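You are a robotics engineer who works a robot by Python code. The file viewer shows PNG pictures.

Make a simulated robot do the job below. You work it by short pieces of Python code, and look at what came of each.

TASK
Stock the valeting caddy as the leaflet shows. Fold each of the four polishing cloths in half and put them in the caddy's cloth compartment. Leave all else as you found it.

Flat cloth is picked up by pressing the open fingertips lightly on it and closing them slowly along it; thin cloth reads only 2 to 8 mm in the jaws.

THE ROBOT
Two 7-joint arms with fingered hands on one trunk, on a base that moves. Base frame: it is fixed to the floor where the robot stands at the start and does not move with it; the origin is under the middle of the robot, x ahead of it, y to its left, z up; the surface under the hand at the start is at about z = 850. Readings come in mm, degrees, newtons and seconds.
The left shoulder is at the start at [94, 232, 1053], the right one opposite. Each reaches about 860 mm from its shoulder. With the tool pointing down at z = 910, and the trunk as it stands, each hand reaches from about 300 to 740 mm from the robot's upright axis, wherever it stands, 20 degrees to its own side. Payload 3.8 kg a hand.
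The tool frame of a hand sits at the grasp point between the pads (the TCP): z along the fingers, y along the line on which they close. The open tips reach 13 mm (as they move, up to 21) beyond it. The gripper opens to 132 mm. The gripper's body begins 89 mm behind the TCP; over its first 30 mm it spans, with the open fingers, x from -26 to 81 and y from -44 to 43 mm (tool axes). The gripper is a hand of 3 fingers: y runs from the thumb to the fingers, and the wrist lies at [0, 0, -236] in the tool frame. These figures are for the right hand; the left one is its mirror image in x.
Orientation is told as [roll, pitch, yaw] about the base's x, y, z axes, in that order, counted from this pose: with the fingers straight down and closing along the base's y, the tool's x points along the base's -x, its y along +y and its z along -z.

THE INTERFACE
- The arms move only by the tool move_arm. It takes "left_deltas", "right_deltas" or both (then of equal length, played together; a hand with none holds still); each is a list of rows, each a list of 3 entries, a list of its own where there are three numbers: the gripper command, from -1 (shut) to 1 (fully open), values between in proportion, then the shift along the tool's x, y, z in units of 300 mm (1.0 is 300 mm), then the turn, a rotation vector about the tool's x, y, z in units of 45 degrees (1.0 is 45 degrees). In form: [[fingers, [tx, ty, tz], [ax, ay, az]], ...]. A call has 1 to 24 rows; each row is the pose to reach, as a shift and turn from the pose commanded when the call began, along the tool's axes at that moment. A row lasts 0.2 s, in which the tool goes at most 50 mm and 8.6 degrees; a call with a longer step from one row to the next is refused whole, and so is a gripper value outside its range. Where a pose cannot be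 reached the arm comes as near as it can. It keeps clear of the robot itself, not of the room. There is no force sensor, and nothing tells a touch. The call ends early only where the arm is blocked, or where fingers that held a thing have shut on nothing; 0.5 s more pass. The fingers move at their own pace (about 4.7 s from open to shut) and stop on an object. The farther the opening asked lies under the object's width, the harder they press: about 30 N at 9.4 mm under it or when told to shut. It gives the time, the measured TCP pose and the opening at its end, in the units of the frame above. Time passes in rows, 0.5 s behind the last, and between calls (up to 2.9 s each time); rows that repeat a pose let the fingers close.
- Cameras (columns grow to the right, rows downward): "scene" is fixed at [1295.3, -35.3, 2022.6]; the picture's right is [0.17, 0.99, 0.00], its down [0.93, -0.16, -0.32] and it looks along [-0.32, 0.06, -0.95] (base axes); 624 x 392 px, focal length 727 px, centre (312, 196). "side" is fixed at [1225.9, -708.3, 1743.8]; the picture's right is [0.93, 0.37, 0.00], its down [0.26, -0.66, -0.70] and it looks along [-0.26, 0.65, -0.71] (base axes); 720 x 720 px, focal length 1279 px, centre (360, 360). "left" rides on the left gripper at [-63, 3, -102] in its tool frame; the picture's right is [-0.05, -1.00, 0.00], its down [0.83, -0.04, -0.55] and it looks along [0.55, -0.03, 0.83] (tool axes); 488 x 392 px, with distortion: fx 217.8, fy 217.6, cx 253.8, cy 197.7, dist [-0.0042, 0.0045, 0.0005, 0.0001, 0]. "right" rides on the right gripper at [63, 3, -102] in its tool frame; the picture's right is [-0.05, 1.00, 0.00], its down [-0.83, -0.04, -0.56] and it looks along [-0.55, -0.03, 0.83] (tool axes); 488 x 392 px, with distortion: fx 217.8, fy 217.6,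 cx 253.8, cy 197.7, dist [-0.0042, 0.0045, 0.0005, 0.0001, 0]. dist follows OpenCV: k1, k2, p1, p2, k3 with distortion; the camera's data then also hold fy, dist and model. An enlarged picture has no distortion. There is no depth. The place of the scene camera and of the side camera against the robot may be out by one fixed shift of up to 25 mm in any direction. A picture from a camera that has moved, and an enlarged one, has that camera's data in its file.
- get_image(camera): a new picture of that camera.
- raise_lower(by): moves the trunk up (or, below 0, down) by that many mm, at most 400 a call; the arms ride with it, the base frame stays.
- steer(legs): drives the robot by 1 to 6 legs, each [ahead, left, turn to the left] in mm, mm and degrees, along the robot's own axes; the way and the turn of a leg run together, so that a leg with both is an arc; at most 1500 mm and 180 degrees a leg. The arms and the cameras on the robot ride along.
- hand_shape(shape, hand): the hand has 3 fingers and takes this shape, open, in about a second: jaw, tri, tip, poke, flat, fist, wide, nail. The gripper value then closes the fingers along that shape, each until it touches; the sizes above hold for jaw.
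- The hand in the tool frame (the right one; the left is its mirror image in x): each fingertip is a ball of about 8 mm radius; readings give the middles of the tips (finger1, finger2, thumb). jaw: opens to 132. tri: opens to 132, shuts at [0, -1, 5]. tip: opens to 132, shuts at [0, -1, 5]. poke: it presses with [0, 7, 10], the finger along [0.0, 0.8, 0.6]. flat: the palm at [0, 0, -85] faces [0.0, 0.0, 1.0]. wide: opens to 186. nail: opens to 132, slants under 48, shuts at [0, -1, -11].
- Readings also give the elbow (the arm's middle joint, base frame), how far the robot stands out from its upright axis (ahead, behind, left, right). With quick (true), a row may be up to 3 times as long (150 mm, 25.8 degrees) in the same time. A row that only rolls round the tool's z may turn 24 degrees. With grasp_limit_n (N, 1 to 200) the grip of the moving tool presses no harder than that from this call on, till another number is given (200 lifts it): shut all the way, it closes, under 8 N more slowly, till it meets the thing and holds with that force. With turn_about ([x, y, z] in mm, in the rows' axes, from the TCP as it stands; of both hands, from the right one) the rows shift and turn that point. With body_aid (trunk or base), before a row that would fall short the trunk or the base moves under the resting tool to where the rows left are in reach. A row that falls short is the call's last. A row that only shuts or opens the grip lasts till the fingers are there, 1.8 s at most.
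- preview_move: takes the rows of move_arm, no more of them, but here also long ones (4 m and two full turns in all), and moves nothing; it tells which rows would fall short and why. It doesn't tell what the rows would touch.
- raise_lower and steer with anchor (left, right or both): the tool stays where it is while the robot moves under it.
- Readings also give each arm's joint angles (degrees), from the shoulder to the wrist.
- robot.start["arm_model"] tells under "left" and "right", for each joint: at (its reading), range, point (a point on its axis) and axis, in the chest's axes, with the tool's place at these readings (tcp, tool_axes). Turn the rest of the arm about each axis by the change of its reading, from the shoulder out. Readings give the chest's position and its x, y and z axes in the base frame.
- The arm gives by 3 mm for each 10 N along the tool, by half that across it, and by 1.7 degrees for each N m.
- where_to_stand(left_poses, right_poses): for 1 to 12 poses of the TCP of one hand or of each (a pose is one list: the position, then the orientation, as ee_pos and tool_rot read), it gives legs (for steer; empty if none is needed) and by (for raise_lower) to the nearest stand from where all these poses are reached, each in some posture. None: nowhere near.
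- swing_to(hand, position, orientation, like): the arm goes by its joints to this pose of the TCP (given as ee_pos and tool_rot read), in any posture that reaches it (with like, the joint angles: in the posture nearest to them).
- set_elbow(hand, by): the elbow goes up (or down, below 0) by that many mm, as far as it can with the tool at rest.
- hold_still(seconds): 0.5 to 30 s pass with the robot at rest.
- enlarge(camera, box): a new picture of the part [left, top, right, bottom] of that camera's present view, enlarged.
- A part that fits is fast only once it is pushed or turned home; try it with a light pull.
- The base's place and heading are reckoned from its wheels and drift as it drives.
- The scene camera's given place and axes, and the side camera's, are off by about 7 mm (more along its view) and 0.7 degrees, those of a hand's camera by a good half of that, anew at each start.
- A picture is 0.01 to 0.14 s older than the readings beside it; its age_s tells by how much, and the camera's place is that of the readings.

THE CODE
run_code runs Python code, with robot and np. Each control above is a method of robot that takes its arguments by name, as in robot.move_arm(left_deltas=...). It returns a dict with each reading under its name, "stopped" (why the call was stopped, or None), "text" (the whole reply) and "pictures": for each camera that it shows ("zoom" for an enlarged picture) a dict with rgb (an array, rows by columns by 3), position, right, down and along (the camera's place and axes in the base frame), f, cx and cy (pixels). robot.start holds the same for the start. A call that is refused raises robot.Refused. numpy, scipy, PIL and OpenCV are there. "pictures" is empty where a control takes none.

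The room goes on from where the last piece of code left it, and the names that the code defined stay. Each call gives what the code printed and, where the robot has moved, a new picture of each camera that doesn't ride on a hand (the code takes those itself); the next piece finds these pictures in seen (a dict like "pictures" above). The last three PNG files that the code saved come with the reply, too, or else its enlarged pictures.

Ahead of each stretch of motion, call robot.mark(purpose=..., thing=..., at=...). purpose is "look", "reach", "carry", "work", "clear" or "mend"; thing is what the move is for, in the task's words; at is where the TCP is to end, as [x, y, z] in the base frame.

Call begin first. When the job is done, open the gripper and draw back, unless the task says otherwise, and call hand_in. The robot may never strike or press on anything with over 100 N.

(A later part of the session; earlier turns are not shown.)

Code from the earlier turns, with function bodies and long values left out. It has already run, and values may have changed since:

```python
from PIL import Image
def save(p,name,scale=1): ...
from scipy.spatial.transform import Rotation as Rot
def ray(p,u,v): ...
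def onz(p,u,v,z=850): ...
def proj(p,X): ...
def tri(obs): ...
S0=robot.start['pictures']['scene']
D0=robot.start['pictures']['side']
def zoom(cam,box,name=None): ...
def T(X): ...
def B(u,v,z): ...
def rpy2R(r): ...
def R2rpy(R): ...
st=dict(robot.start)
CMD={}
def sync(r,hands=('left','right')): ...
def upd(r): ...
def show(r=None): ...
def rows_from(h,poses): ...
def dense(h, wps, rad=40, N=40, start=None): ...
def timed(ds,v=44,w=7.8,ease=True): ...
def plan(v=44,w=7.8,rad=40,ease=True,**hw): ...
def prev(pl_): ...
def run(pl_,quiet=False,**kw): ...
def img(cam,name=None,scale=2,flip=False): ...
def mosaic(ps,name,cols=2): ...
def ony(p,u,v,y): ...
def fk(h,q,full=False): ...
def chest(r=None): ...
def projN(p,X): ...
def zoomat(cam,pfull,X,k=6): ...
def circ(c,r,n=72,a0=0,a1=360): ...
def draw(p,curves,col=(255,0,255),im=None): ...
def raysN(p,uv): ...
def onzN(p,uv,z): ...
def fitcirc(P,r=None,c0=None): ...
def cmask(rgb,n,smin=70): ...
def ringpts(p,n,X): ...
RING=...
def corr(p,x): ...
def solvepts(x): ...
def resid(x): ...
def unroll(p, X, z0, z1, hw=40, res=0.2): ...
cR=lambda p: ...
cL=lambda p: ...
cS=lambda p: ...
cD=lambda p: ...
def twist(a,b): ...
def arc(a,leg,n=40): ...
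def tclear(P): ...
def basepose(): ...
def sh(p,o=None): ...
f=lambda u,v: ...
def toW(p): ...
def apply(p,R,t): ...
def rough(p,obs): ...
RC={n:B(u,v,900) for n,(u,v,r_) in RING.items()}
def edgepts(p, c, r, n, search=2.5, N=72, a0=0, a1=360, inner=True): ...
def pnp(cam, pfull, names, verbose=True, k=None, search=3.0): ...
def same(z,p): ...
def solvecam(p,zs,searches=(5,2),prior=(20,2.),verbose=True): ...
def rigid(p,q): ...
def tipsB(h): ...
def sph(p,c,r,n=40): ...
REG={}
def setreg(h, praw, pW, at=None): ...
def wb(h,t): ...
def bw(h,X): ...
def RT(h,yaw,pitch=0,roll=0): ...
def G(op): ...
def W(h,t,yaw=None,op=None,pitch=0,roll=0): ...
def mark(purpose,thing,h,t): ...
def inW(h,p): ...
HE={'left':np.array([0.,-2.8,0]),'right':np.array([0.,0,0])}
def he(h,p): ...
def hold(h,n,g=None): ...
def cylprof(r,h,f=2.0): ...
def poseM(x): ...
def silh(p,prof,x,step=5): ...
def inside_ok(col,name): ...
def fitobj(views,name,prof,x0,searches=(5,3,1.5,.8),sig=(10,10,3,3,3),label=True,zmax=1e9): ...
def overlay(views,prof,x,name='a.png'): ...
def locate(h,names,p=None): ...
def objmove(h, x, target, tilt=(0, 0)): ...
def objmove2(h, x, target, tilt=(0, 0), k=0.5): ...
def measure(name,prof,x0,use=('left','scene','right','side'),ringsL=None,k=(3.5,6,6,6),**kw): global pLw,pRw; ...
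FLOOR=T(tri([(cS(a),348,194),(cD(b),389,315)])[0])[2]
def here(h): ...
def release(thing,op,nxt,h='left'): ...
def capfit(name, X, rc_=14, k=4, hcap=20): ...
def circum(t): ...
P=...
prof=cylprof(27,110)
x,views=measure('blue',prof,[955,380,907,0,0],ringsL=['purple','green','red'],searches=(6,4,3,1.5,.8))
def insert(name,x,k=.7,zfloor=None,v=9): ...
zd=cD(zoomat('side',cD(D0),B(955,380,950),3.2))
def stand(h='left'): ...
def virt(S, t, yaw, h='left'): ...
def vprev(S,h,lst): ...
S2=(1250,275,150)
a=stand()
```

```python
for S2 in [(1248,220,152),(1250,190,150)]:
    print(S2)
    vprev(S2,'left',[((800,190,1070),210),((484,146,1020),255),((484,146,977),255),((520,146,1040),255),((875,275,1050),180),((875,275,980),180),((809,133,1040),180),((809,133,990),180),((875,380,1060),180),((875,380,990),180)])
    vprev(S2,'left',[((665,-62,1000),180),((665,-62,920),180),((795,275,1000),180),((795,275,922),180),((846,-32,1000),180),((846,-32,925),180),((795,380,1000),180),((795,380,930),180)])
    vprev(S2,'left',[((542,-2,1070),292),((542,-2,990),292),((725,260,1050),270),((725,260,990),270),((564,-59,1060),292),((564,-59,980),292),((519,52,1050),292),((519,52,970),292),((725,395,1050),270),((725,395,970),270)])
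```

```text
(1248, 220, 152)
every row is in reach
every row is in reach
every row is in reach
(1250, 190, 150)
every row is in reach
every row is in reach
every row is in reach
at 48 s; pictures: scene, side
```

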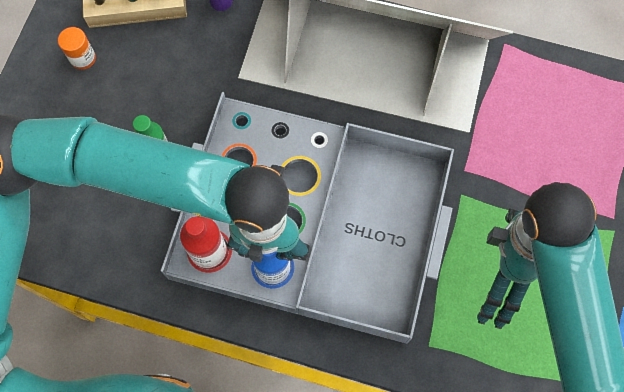

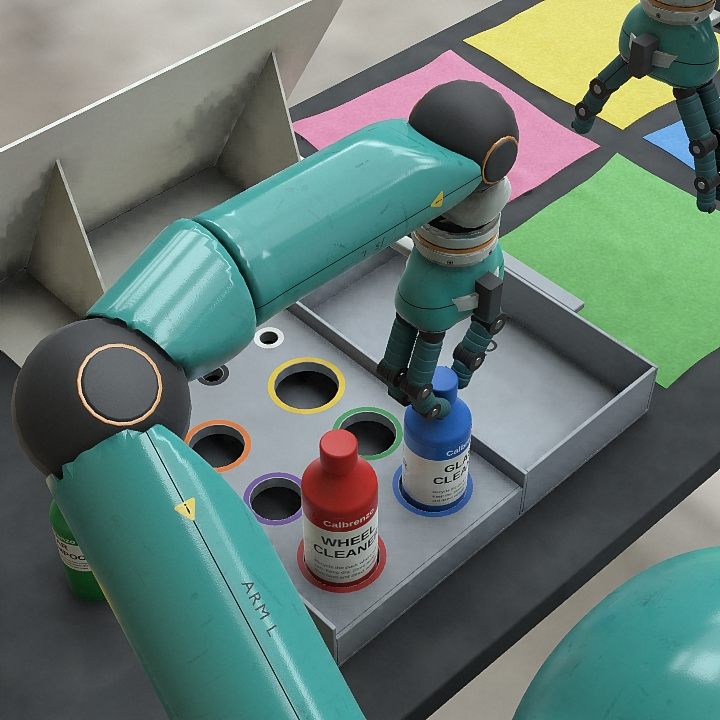

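```python
release('blue bottle (glass cleaner)',44,(955,380,1068))
c0=here('left')
mark('reach','purple bottle (tar remover)','left',(484,146,977))
P=plan(left=[W('left',(c0[0],c0[1],1074)),W('left',(870,345,1074),186,48),W('left',(780,240,1068),205)],v=42,rad=[18,50])
r=run(P,quiet=True)
S2=(1248,205,151); leg=twist(stand(),S2); print(leg)
if not r['stopped']:
    r=robot.steer(legs=[[float(v) for v in leg]],anchor='left'); upd(r); sync(r); show(r); print(stand())
    pL=img('left','l.png',1.5); pR=img('right','r.png',1.5,True)
```

```text
[np.float64(64.25976703178074), np.float64(104.13784085909407), np.float64(-28.900715806030973)]
t 56.0 stopped None base [1201.6, -310.4, 127.7] chest [1169.6, -272.0, 1037.8] trunk [-338.0, 143.0]
  left [781.7, -91.3, 1066.3] [0.1, -0.1, -178.5] open 47.4 q [156.7, 78.4, -91.3, 106.3, -54.2, 101.6, 25.7] elb [684.9, -363.0, 1225.8]
  right [1257.1, 285.1, 1041.0] [0.2, -0.1, -142.4] open 131.8 q [129.1, 102.5, -68.7, 99.0, 111.6, -114.1, -148.7] elb [1496.0, 164.0, 1146.9]
(np.float64(1252.1368646576686), np.float64(205.0102600518986), np.float64(150.20071580603098))
at 56 s; pictures: scene, side, l.png, r.png
```

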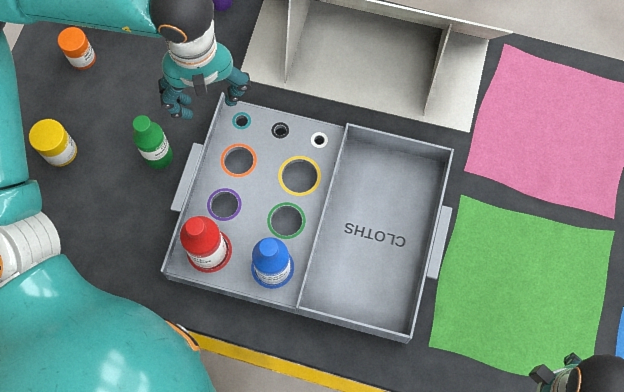

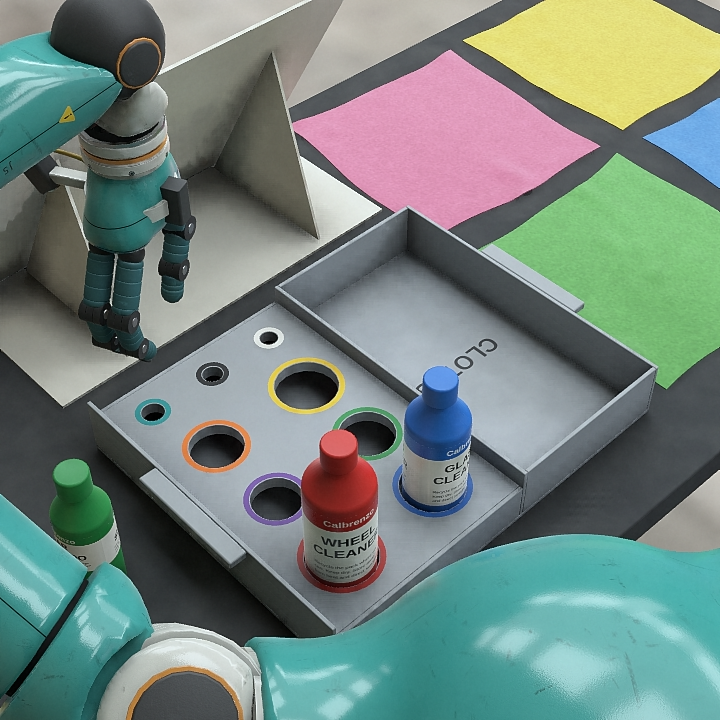

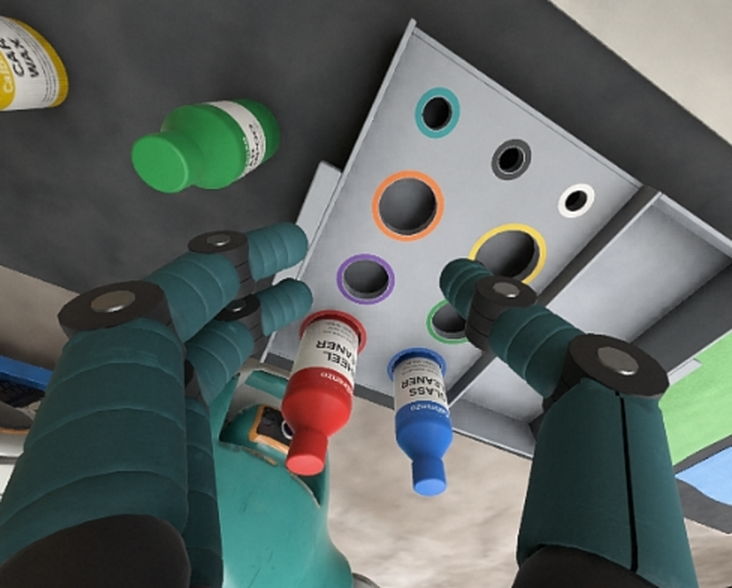

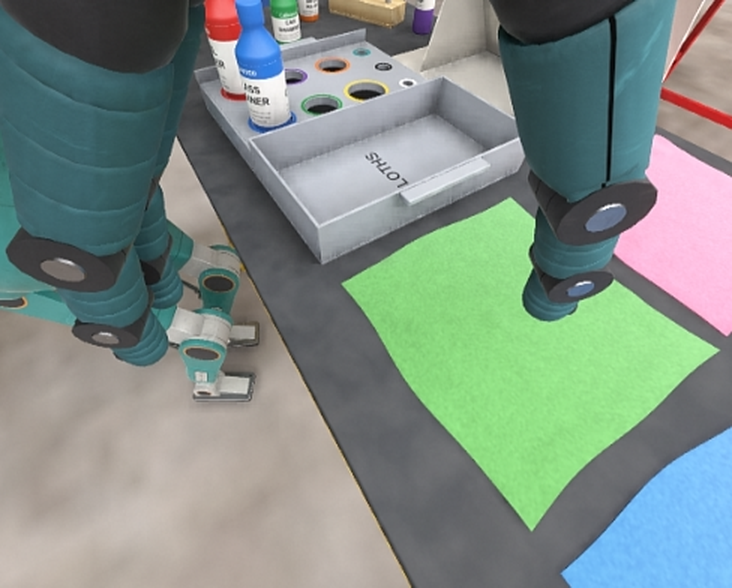

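```python
def relocate(h,names,obs=None,p=None):
    p=img(h) if p is None else p
    if obs is not None:
        R,t=rough(he(h,p),obs); REG[h]=[R,t]
    pw=inW(h,he(h,p)); zs=pnp(h,pw,names); pw2,x=solvecam(pw,zs); setreg(h,he(h,p),pw2); return p,pw2
pL,pLw=relocate('left',['teal','black','white','orange','purple','yellow'],[(RC['teal'],(437/1.5,112/1.5)),(RC['white'],(576/1.5,200/1.5)),(RC['purple'],(366/1.5,279/1.5)),(RC['orange'],(408/1.5,205/1.5))])
pR,pRw=relocate('right',['teal','black','white','orange','green','yellow'],[(RC['teal'],f(362,52)),(RC['white'],f(408,83)),(RC['green'],f(322,104)),(RC['orange'],f(333,65)),(RC['yellow'],f(366,91))])
print(stand(),stand('right'))
print('green',T(onz(pLw,160/1.5,163/1.5,996)))
P=plan(left=[W('left',(660,135,1050),240,46),W('left',(500,143,1026),255),W('left',(485,145.5,1012),255)],v=40,rad=[60,10])
rr=prev(P)
if 'every row' in rr['text']:
    r=run(P); pL=img('left','l.png',1.5)
    z=capfit('purple',(485,145.5,984),k=3); Image.fromarray(draw(z,[circ(B(485,145.5,983),14),circ(B(485,145.5,859),21)],(255,0,0))).resize((976,784)).save('a.png')
```

```text
rough [ 29.6 -14.6   2.9  -1.3] 0.7362173207667126
cam fix [1.35, 2.89, 0.27, -0.57, 0.56, -0.12] {'teal': 72, 'black': 72, 'white': 72, 'orange': 72, 'purple': 72, 'yellow': 45} med 0.13
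rough [ 42.1 -23.5   7.6  -1.1] 0.48879384976493157
cam fix [-1.48, -6.2, 0.9, 0.21, -0.09, -0.39] {'teal': 13, 'black': 29, 'white': 23, 'orange': 15, 'green': 36, 'yellow': 23} med 0.11
(np.float64(1254.6980775405223), np.float64(206.9986961876492), np.float64(150.86648188166012)) (np.float64(1255.5038865003614), np.float64(203.87157366981347), np.float64(150.8606177682311))
green [809.3 131.7 996. ]
11 rows; every row is in reach
left fingertips at the last pose, as now bent (base frame): [[487.0, -93.0, 1003.0], [502.0, -74.0, 1003.0], [444.0, -43.0, 1004.0]]
left err [ 0.3 -0.5 -0.5] [ 0.  -0.1 -0.1]
t 58.7 stopped None base [1201.5, -310.4, 127.7] chest [1169.5, -272.1, 1037.9] trunk [-338.0, 143.0]
  left [470.1, -64.6, 1008.3] [0.1, 0.1, -128.3] open 45.9 q [137.2, 63.6, -100.1, 32.3, -70.6, 103.7, 11.2] elb [677.1, -264.0, 1164.7]
  right [1256.8, 285.0, 1041.1] [0.2, -0.1, -142.3] open 131.8 q [129.1, 102.5, -68.7, 99.0, 111.6, -114.1, -148.7] elb [1496.0, 164.0, 1146.9]
at 59 s; pictures: scene, side, l.png, a.png
```

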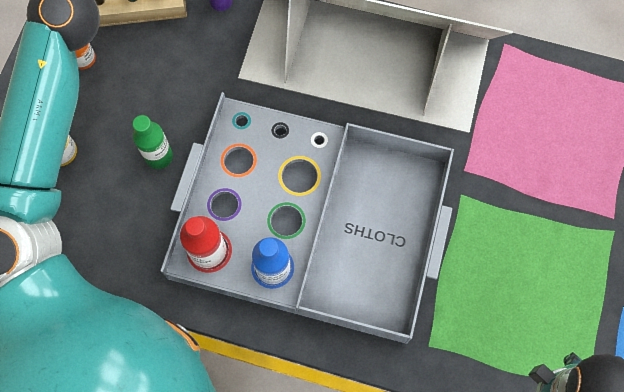

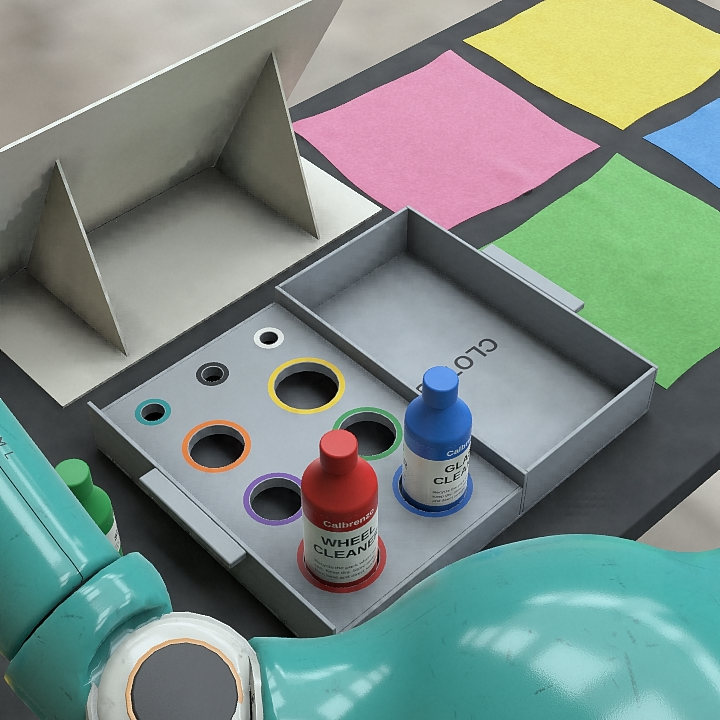

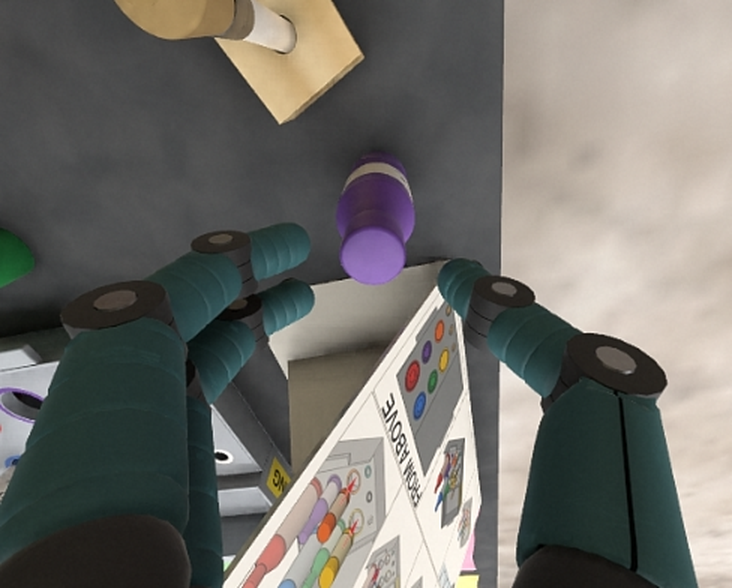

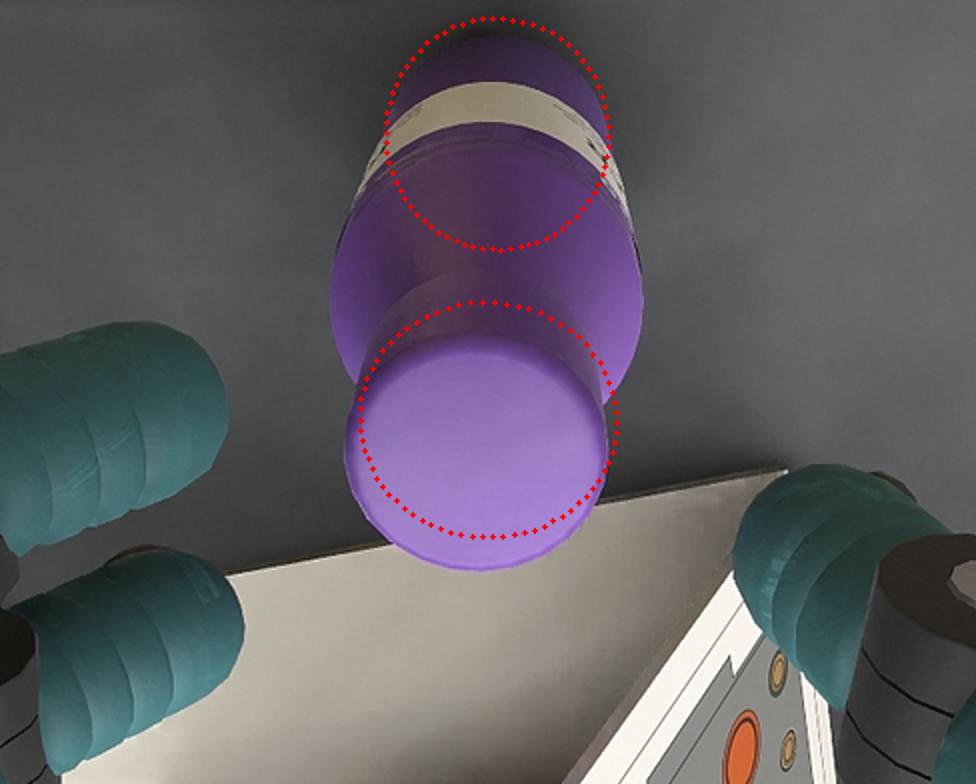

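```python
c=T(onz(z,477/2,451/2,985)); print(c)
def grasp(t,yaw,op,force=25,v=18):
    run(plan(left=[W('left',t,yaw,op)],v=v),quiet=True); print(bw('left',st['left_ee_pos']))
    r=run({'left':hold('left',1,-1.)},grasp_limit_n=force,quiet=True)
    print(r['stopped'],st['left_opening'],st['left_fingertips'],circum(st['left_fingertips'])); return r
grasp((c[0],c[1],980),255,41)
# foot 122 below the TCP
P=plan(left=[W('left',(c[0],c[1],1006)),W('left',(655,140,1052),235),W('left',(790,262,1054),195),W('left',(875,275,1046),180),W('left',(875,275,1028),180)],v=36,rad=[14,60,50,10])
rr=prev(P)
pts=np.array([bw('left',p[0]) for p in P['left']]); print(pts)
print('to green',np.linalg.norm(pts[:,:2]-[809,133],axis=1).min(),'to leaflet corner',np.linalg.norm(pts[:,:2]-[578,221],axis=1).min())
```

```text
[486.6 147.1 985. ]
[486.7 147.2 980. ]
None 19.2 [[-12.5, 17.6, 4.8], [12.0, 16.4, 4.5], [-0.5, -18.5, 2.9]] (array([-1. ,  1.4]), np.float64(19.87981873273273))
15 rows; every row is in reach
left fingertips at the last pose, as now bent (base frame): [[861.0, -109.0, 1020.0], [884.0, -118.0, 1020.0], [886.0, -82.0, 1022.0]]
[[ 487.   147.1  997.1]
 [ 514.7  146.  1013.7]
 [ 547.7  144.6 1022.7]
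 [ 580.8  143.1 1031.7]
 [ 613.9  142.7 1040.5]
 [ 646.8  149.  1047.4]
 [ 675.4  162.2 1051.3]
 [ 701.4  181.9 1052.7]
 [ 726.5  204.6 1053.1]
 [ 751.5  227.2 1053.4]
 [ 777.2  247.2 1053.3]
 [ 806.   261.6 1052.1]
 [ 839.2  269.5 1049.4]
 [ 872.2  274.6 1044.3]
 [ 875.   275.  1028. ]]
to green 109.25390257797328 to leaflet corner 77.90186724440704
at 61 s; pictures: scene, side
```

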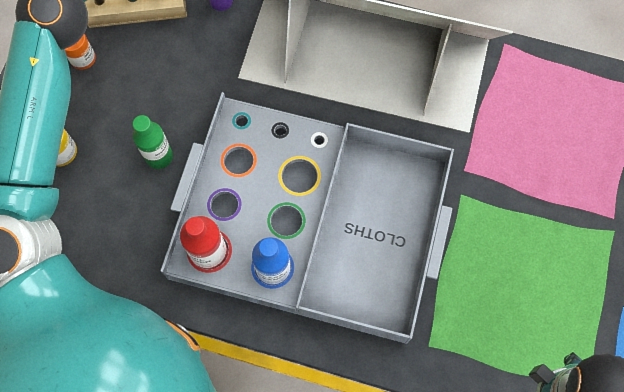

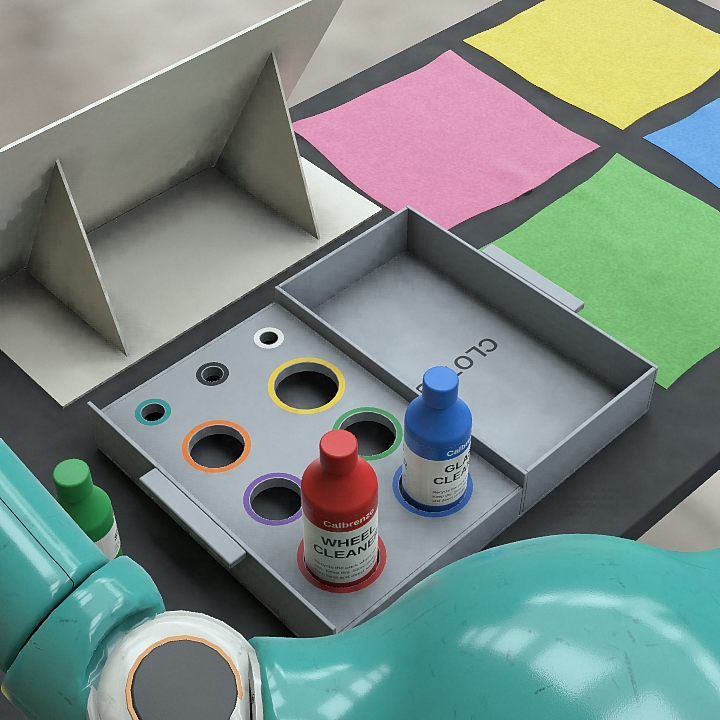

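```python
HE['left'][0]=1.0
mark('carry','purple bottle (tar remover)','left',(875,275,984))
r=run(P)
prof=cylprof(21,70); RINGSR=['orange','yellow','green','teal','white','black']
x,views=measure('purple',prof,[875,275,907,0,0],ringsL=['orange','yellow','green','blue'],searches=(6,4,3,1.5,.8))
```

```text
left err [ 0.  -0.4  0.2] [ 0.1  0.2 -0.1]
t 64.9 stopped None base [1201.5, -310.3, 127.7] chest [1169.5, -272.1, 1038.3] trunk [-338.0, 143.0]
  left [879.3, -98.9, 1025.0] [0.0, -0.2, 156.7] open 19.2 q [152.1, 72.2, -82.5, 121.2, -52.2, 93.3, 21.2] elb [689.0, -327.0, 1226.0]
  right [1256.8, 285.0, 1041.0] [0.2, -0.1, -142.3] open 131.8 q [129.0, 102.5, -68.7, 99.1, 111.6, -114.0, -148.7] elb [1496.0, 164.0, 1146.9]
cam fix [-1.58, 0.7, 0.36, -0.8, 0.23, 0.0] {'orange': 50, 'yellow': 51, 'green': 72, 'blue': 29} med 0.09
cam fix [0.1, 0.69, 1.54, 0.31, -0.16, 0.06] {'orange': 11, 'yellow': 19, 'green': 29, 'white': 20, 'black': 22} med 0.11
purple [873.42, 273.69, 910.67, 1.72, -0.3] [(50, 0.19), (63, 0.15), (61, 0.18), (82, 0.05)] tcp [ 873.5  274.6 1028.6]
at 65 s; pictures: scene, side, a.png
```

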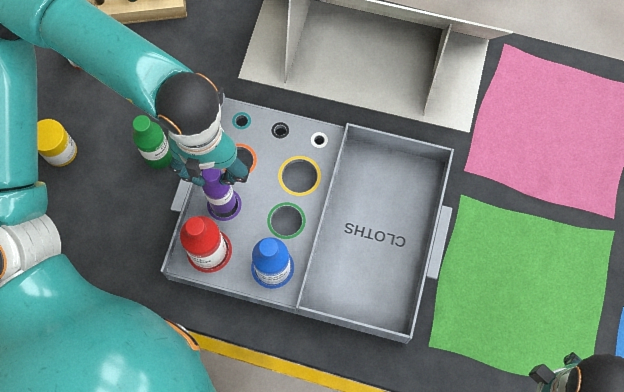

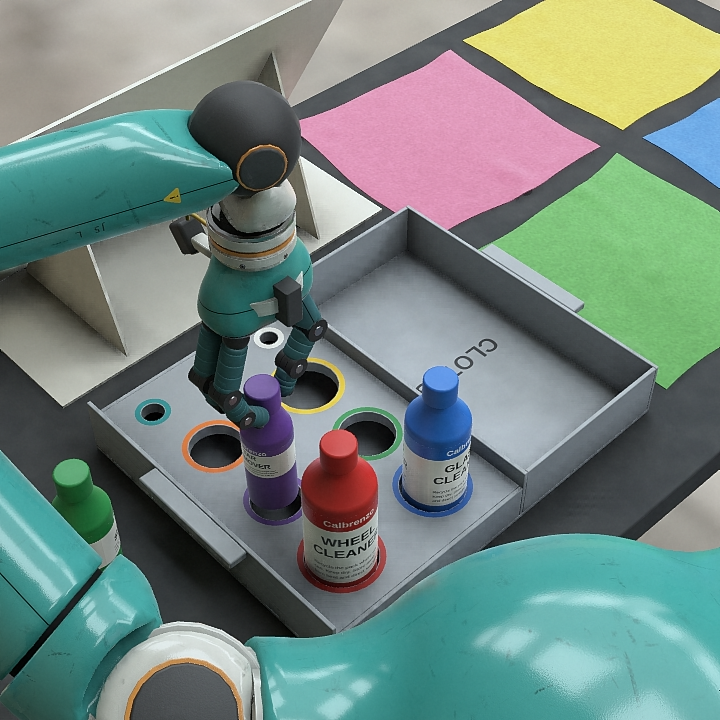

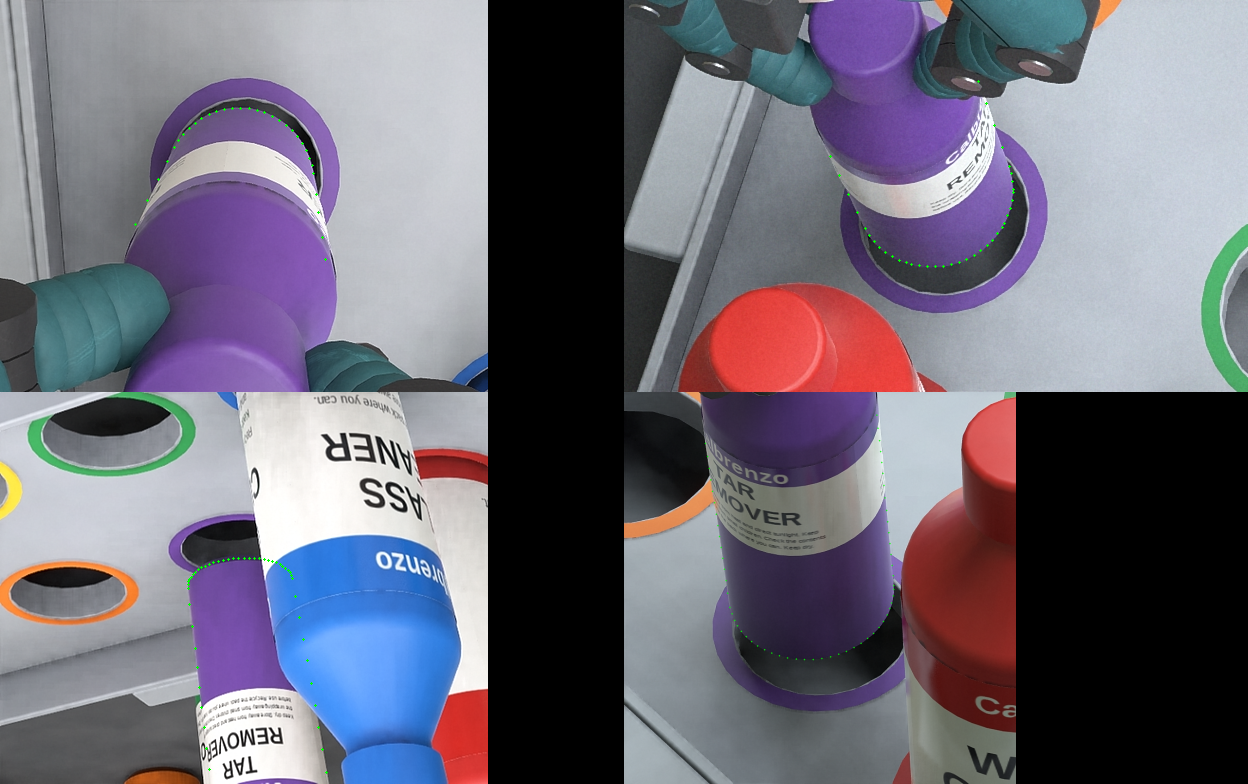

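```python
def griptilt(x):
    c,_=circum(st['left_fingertips']); g=bw('left',np.array(st['left_ee_pos'])+rpy2R(st['left_tool_rot'])@np.array([c[0]*.6,c[1]*.6+.4,4.5]))
    d=g-x[:3]; return np.array([-np.degrees(d[1]/d[2]),np.degrees(d[0]/d[2])])
def refit(views,name,prof,x):
    for i in range(2):
        x0=np.r_[x[:3],griptilt(x)]; x,info=fitobj(views,name,prof,x0,searches=(1.5,.8),sig=(10,10,5,.12,.12))
    print(np.round(x,2).tolist(),info,'grip tilt',griptilt(x)); overlay(views,prof,x); return x
x=refit(views,'purple',prof,x)
```

```text
[873.42, 273.68, 910.65, 1.67, -0.3] [(48, 0.2), (64, 0.13), (61, 0.14), (79, 0.07)] grip tilt [ 0.2 -0.3]
at 65 s; pictures: a.png
```

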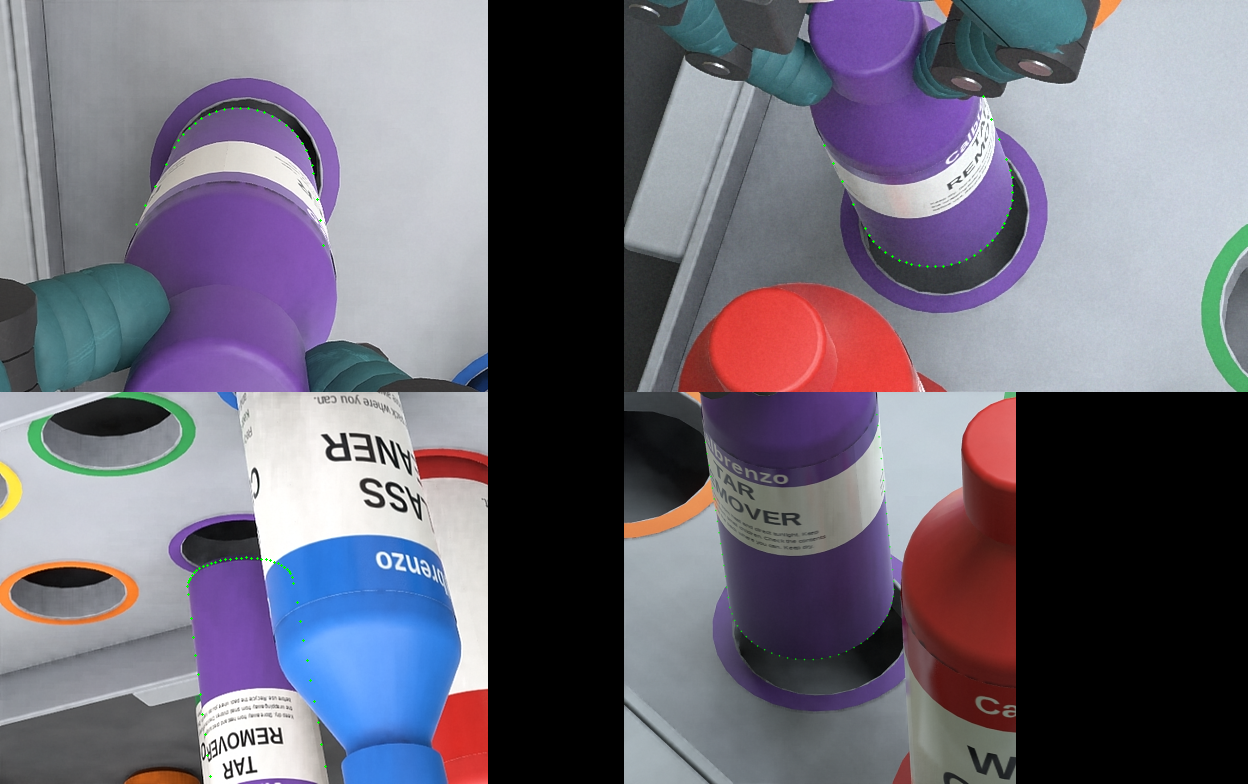

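```python
def refit(views,name,prof,x,H=None,rc_=14):
    for i in range(2):
        x0=np.r_[x[:3],griptilt(x)]; x,info=fitobj(views,name,prof,x0,searches=(1.5,.8),sig=(10,10,5,.002,.002))
    print(np.round(x,2).tolist(),info,'grip tilt',griptilt(x)); overlay(views,prof,x)
    if H:
        R,t=poseM(x); cc=circ([0,0,H-1],rc_)@R.T+t; mosaic([draw(c_(zoomat(n,c_(p0),cc.mean(0),6)),[cc],(0,255,0)) for n,c_,p0 in(('scene',cS,S0),('side',cD,D0))],'b.png')
    return x
x=refit(views,'purple',prof,x,H=125)
```

```text
[873.34, 273.45, 910.26, 0.06, -0.26] [(48, 0.12), (63, 0.03), (61, 0.23), (76, 0.14)] grip tilt [ 0.1 -0.3]
at 65 s; pictures: a.png, b.png
```

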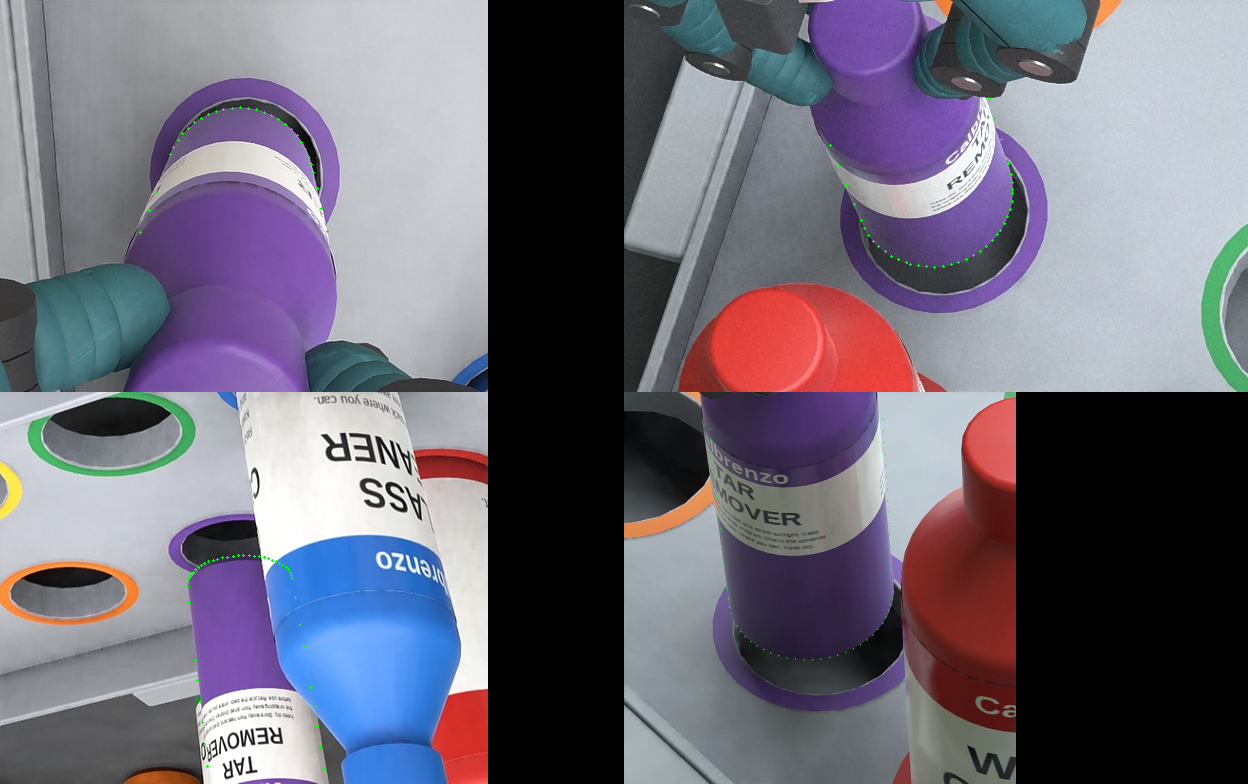

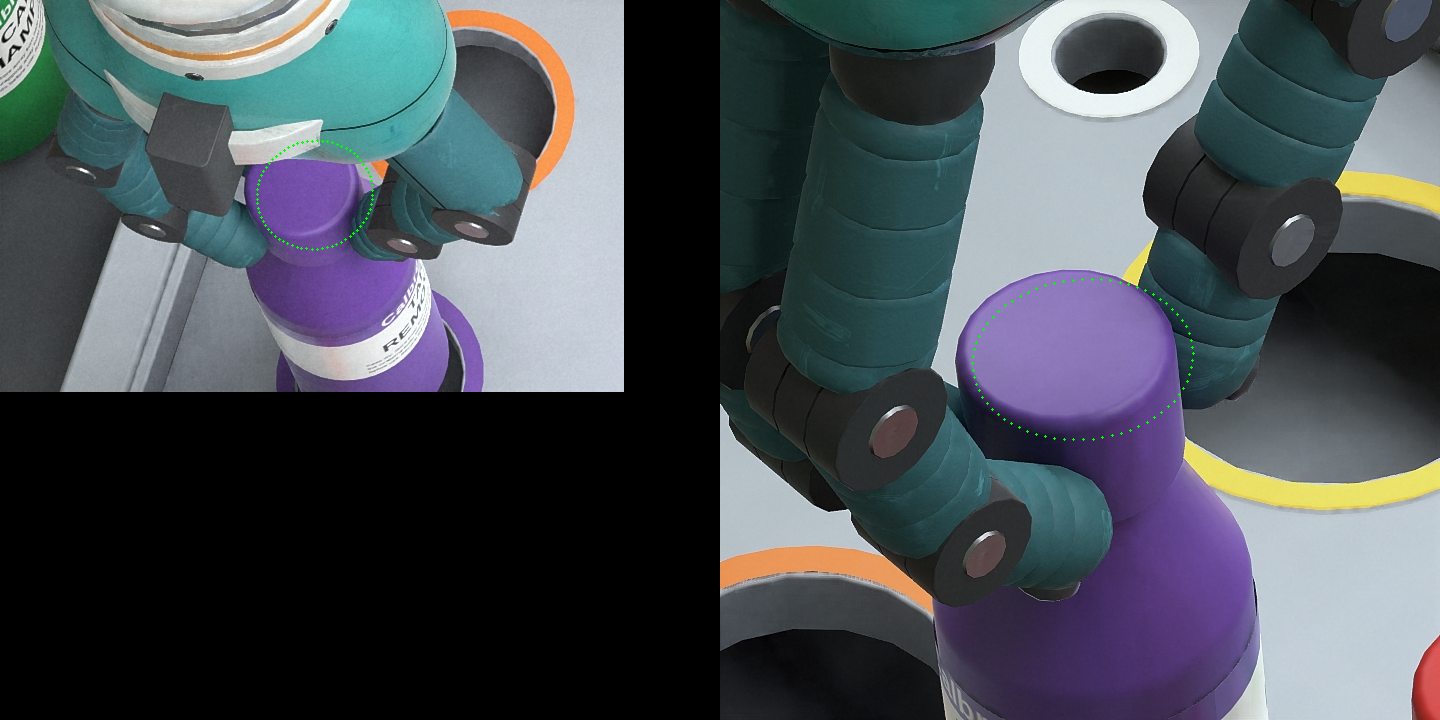

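```python
R,t=poseM(x); cc=(circ([0,0,124],14)@R.T+t).mean(0)
za=cS(zoomat('scene',cS(S0),cc,6)); zb_=cD(zoomat('side',cD(D0),cc,6))
X,e=tri([(za,302,184),(zb_,346,345)]); d=T(X)-x[:3]; print(T(X),e,d)
tl=np.array([-np.degrees(d[1]/d[2]),np.degrees(d[0]/d[2])]); print(tl)
x,info=fitobj(views,'purple',prof,np.r_[x[:3],tl],searches=(1.5,.8),sig=(10,10,5,.002,.002)); print(np.round(x,2).tolist(),info)
r=insert('purple',x)
zd=cD(zoomat('side',cD(D0),B(875,275,935),3.6)); Image.fromarray(draw(zd,[circ(B(875,275,FLOOR+124),14),circ(RC['purple'],28)])).save('a.png')
```

```text
[ 872.7  270.6 1038.9] [0.3, 0.3] [ -0.7  -2.8 128.7]
[ 1.2 -0.3]
[873.4, 273.58, 910.65, 1.25, -0.3] [(47, 0.21), (64, 0.15), (61, 0.18), (82, 0.07)]
left err [0.1 0.5 0.7] [ 0.2  0.2 -0.1]
t 67.1 stopped None base [1201.5, -310.3, 127.7] chest [1169.7, -272.4, 1038.4] trunk [-338.0, 143.0]
  left [883.0, -95.3, 977.2] [1.1, -0.6, 156.7] open 19.2 q [147.4, 70.6, -84.3, 125.8, -57.6, 88.7, 24.2] elb [684.1, -311.8, 1211.1]
  right [1257.0, 285.0, 1041.0] [0.2, -0.1, -142.4] open 131.8 q [129.0, 102.5, -68.7, 99.1, 111.6, -114.0, -148.7] elb [1496.0, 164.0, 1146.9]
at 67 s; pictures: scene, side, a.png
```

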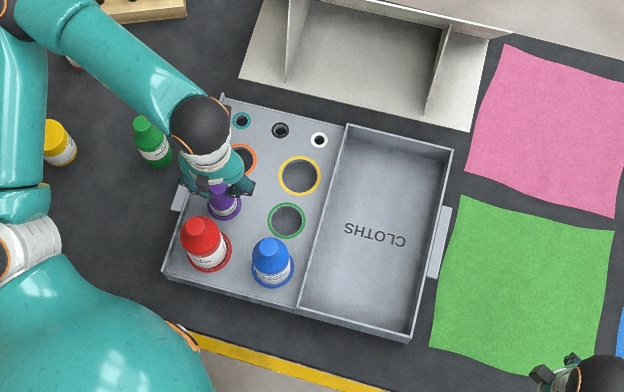

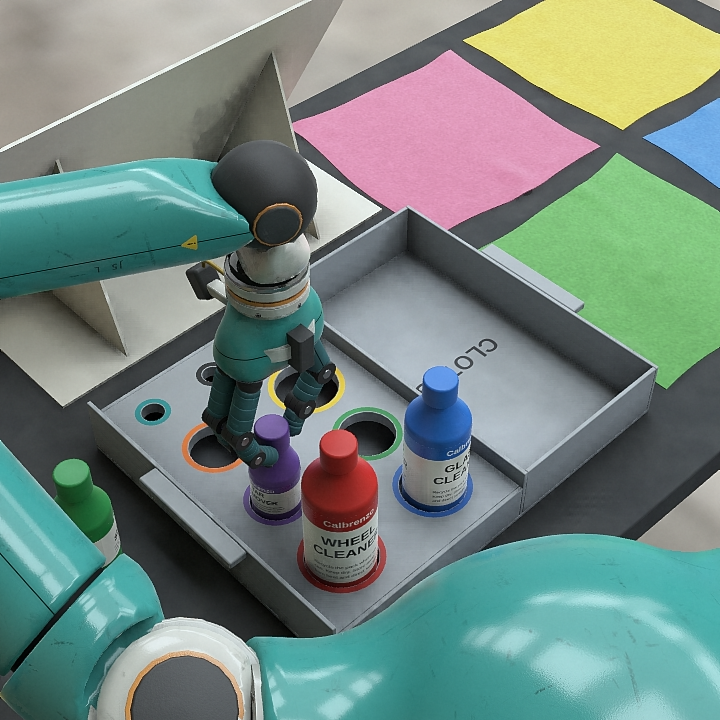

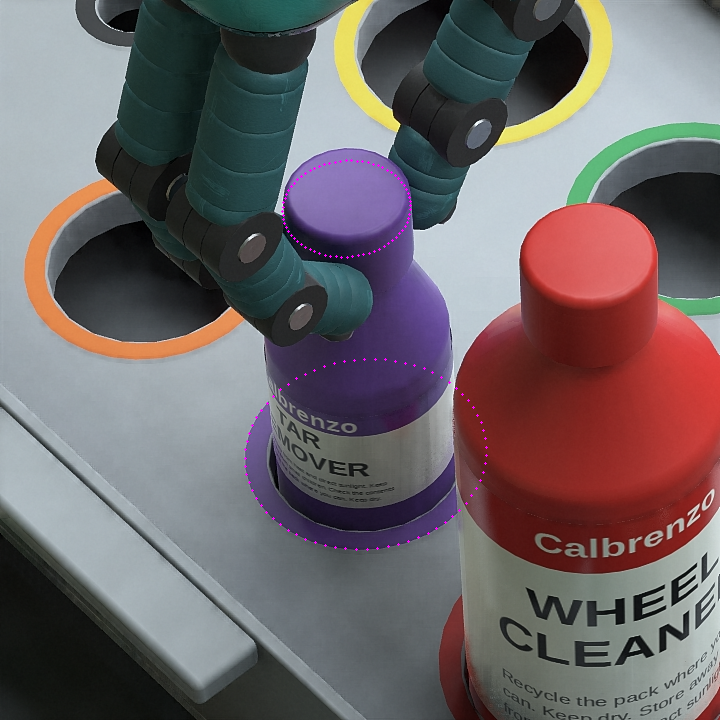

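```python
release('purple bottle (tar remover)',46,(875,275,1025))
c0=here('left')
P=plan(left=[W('left',(c0[0]-2,c0[1],1034)),W('left',(812,138,1040),180),W('left',(809.3,132.3,1024),180)],v=40,rad=[18,12])
rr=prev(P)
if 'every row' in rr['text']:
    mark('reach','green bottle (car shampoo)','left',(809.3,132.3,990.5))
    r=run(P)
    pL,pLw=relocate('left',['teal','orange','black','yellow']); save(pL,'l.png',1.5)
    z=capfit('green',(809.3,132.3,996.7),k=3); Image.fromarray(draw(z,[circ(B(809.3,132.3,995.7),14),circ(B(809.3,132.3,859),24)],(255,0,0))).resize((976,784)).save('a.png')
```

```text
7 rows; every row is in reach
left fingertips at the last pose, as now bent (base frame): [[741.0, -228.0, 1014.0], [763.0, -238.0, 1015.0], [777.0, -175.0, 1016.0]]
left err [ 0.2 -0.1 -0.4] [ 0.   0.  -0.1]
t 70.1 stopped None base [1201.5, -310.3, 127.7] chest [1169.2, -272.0, 1037.6] trunk [-338.0, 143.0]
  left [764.5, -204.6, 1020.0] [0.0, 0.0, 156.7] open 45.9 q [148.7, 100.8, -81.9, 126.9, -54.5, 104.0, 0.5] elb [670.9, -474.9, 1167.9]
  right [1257.0, 285.2, 1040.9] [0.2, -0.1, -142.4] open 131.8 q [129.1, 102.5, -68.7, 99.0, 111.6, -114.1, -148.7] elb [1496.0, 164.0, 1146.0]
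cam fix [2.13, -3.21, 0.24, -0.03, 0.68, 0.07] {'teal': 63, 'orange': 72, 'black': 25, 'yellow': 27} med 0.09
at 70 s; pictures: scene, side, l.png, a.png
```

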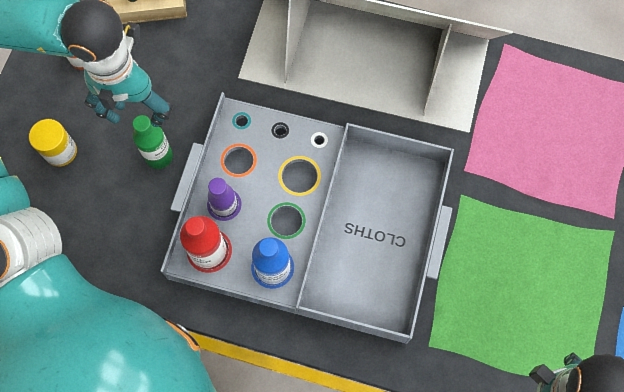

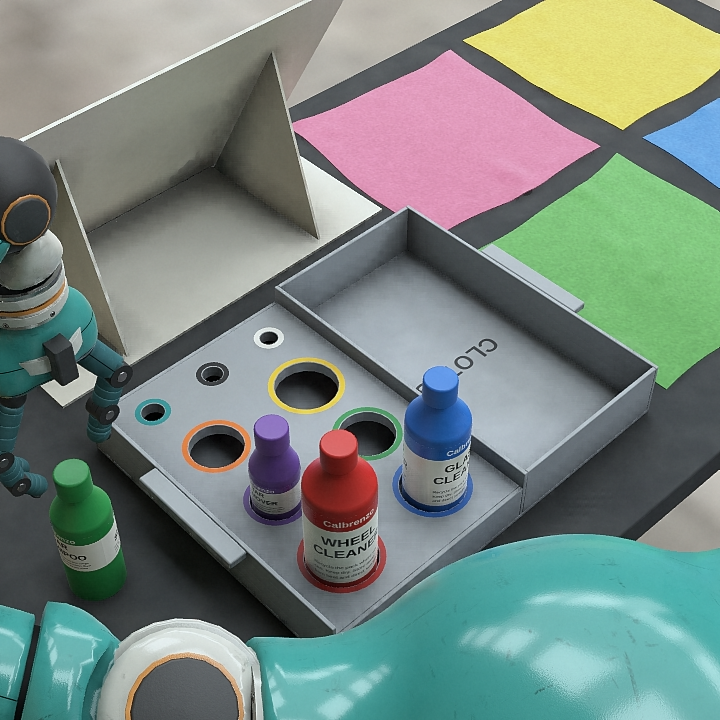

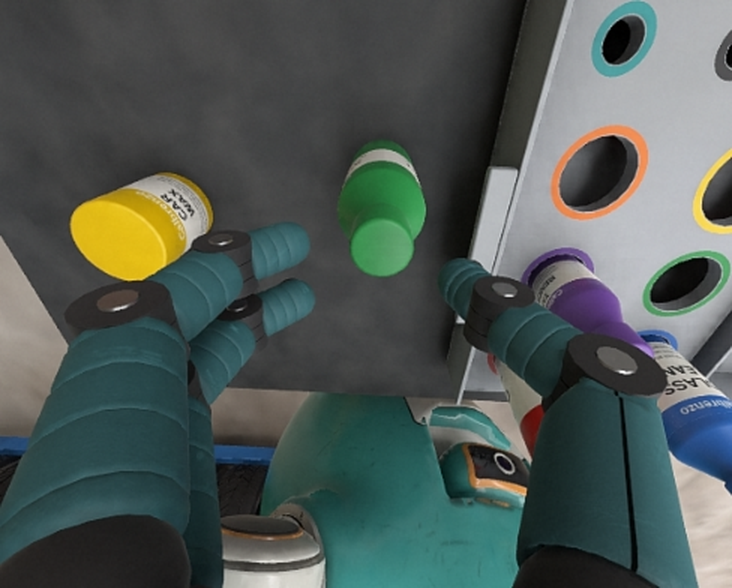

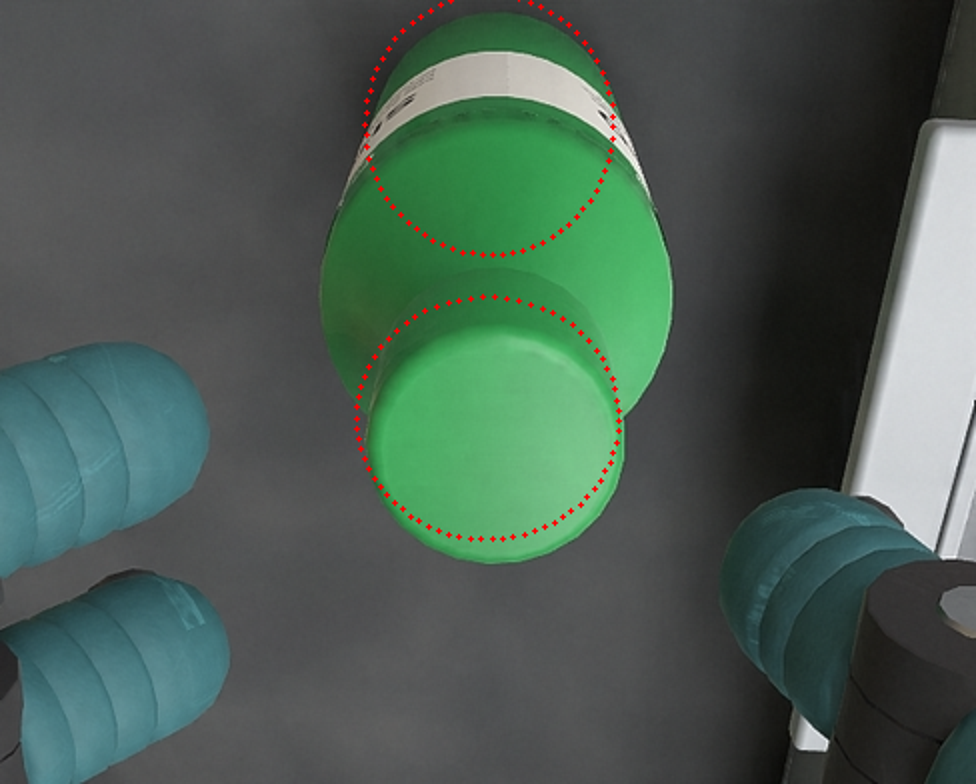

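```python
c=T(onz(z,495/2,444/2,995.7)); print(c)
r=grasp((c[0],c[1],990.5),180,41)
if 15<st['left_opening']<24:
    P=plan(left=[W('left',(c[0],c[1],1056)),W('left',(790,255,1066)),W('left',(803,350,1060)),W('left',(875,380,1052)),W('left',(875,380,1037))],v=36,rad=[25,50,40,10])
    pts=np.array([bw('left',p[0]) for p in P['left']]); print(pts)
    dmin=np.linalg.norm(pts[:,:2]-[875,275],axis=1).min(); print('to purple',dmin)
    rr=prev(P)
    if 'every row' in rr['text'] and dmin>70:
        mark('carry','green bottle (car shampoo)','left',(875,380,994))
        r=run(P)
        prof=cylprof(24,80); RINGSR=['orange','yellow','teal','white','black']
        x,views=measure('green',prof,[875,380,907,0,0],ringsL=['orange','yellow','purple','red'],searches=(6,4,3,1.5,.8))
        print('grip tilt',griptilt(x))
        def capshow(x,H,rc_=14):
            global za,zb_
            R,t=poseM(x); cc=circ([0,0,H-1],rc_)@R.T+t
            za=cS(zoomat('scene',cS(S0),cc.mean(0),6)); zb_=cD(zoomat('side',cD(D0),cc.mean(0),6)); mosaic([draw(za,[cc],(255,0,0)),draw(zb_,[cc],(255,0,0))],'b.png')
        capshow(x,139)
```

```text
[811.5 133.1 995.7]
[811.5 133.  989.8]
None 18.6 [[-12.1, 18.3, 5.1], [12.0, 18.6, 5.5], [0.1, -15.8, 4.4]] (array([0.1, 3.4]), np.float64(19.245597667631735))
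[[ 811.5  133.1 1008.5]
 [ 811.1  135.5 1044.2]
 [ 805.7  165.6 1058.7]
 [ 799.5  200.9 1061.6]
 [ 794.7  236.5 1063.8]
 [ 793.9  272.4 1064.2]
 [ 797.3  308.2 1062.6]
 [ 809.1  341.7 1059.9]
 [ 836.6  363.9 1056.3]
 [ 869.5  377.7 1052.2]
 [ 875.   380.  1037. ]]
to purple 81.13012944095006
11 rows; every row is in reach
left fingertips at the last pose, as now bent (base frame): [[902.0, -11.0, 1028.0], [924.0, -22.0, 1028.0], [926.0, 15.0, 1029.0]]
left err [ 0.   0.  -0.4] [-0.   0.2 -0.1]
t 75.4 stopped None base [1201.5, -310.3, 127.7] chest [1168.9, -272.0, 1037.7] trunk [-338.0, 143.0]
  left [920.2, 0.3, 1032.8] [0.1, -0.2, 156.7] open 18.6 q [151.5, 53.3, -83.8, 101.7, -55.5, 93.4, 20.3] elb [735.0, -230.8, 1236.0]
  right [1256.6, 285.2, 1040.8] [0.3, -0.1, -142.3] open 131.8 q [129.1, 102.5, -68.7, 99.0, 111.6, -114.1, -148.7] elb [1496.0, 164.1, 1147.1]
cam fix [-3.94, 0.56, -1.83, -0.2, -0.3, 0.03] {'orange': 47, 'yellow': 49, 'purple': 50} med 0.07
cam fix [0.67, 2.48, -0.54, -0.04, -0.26, 0.01] {'yellow': 18, 'teal': 16, 'white': 29, 'black': 25} med 0.11
green [872.01, 380.67, 904.19, 1.0, -0.21] [(15, 0.22), (68, 0.04), (104, 0.2), (72, 0.07)] tcp [ 871.2  378.9 1034.8]
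grip tilt [ 1.9 -0.3]
at 75 s; pictures: scene, side, a.png, b.png
```

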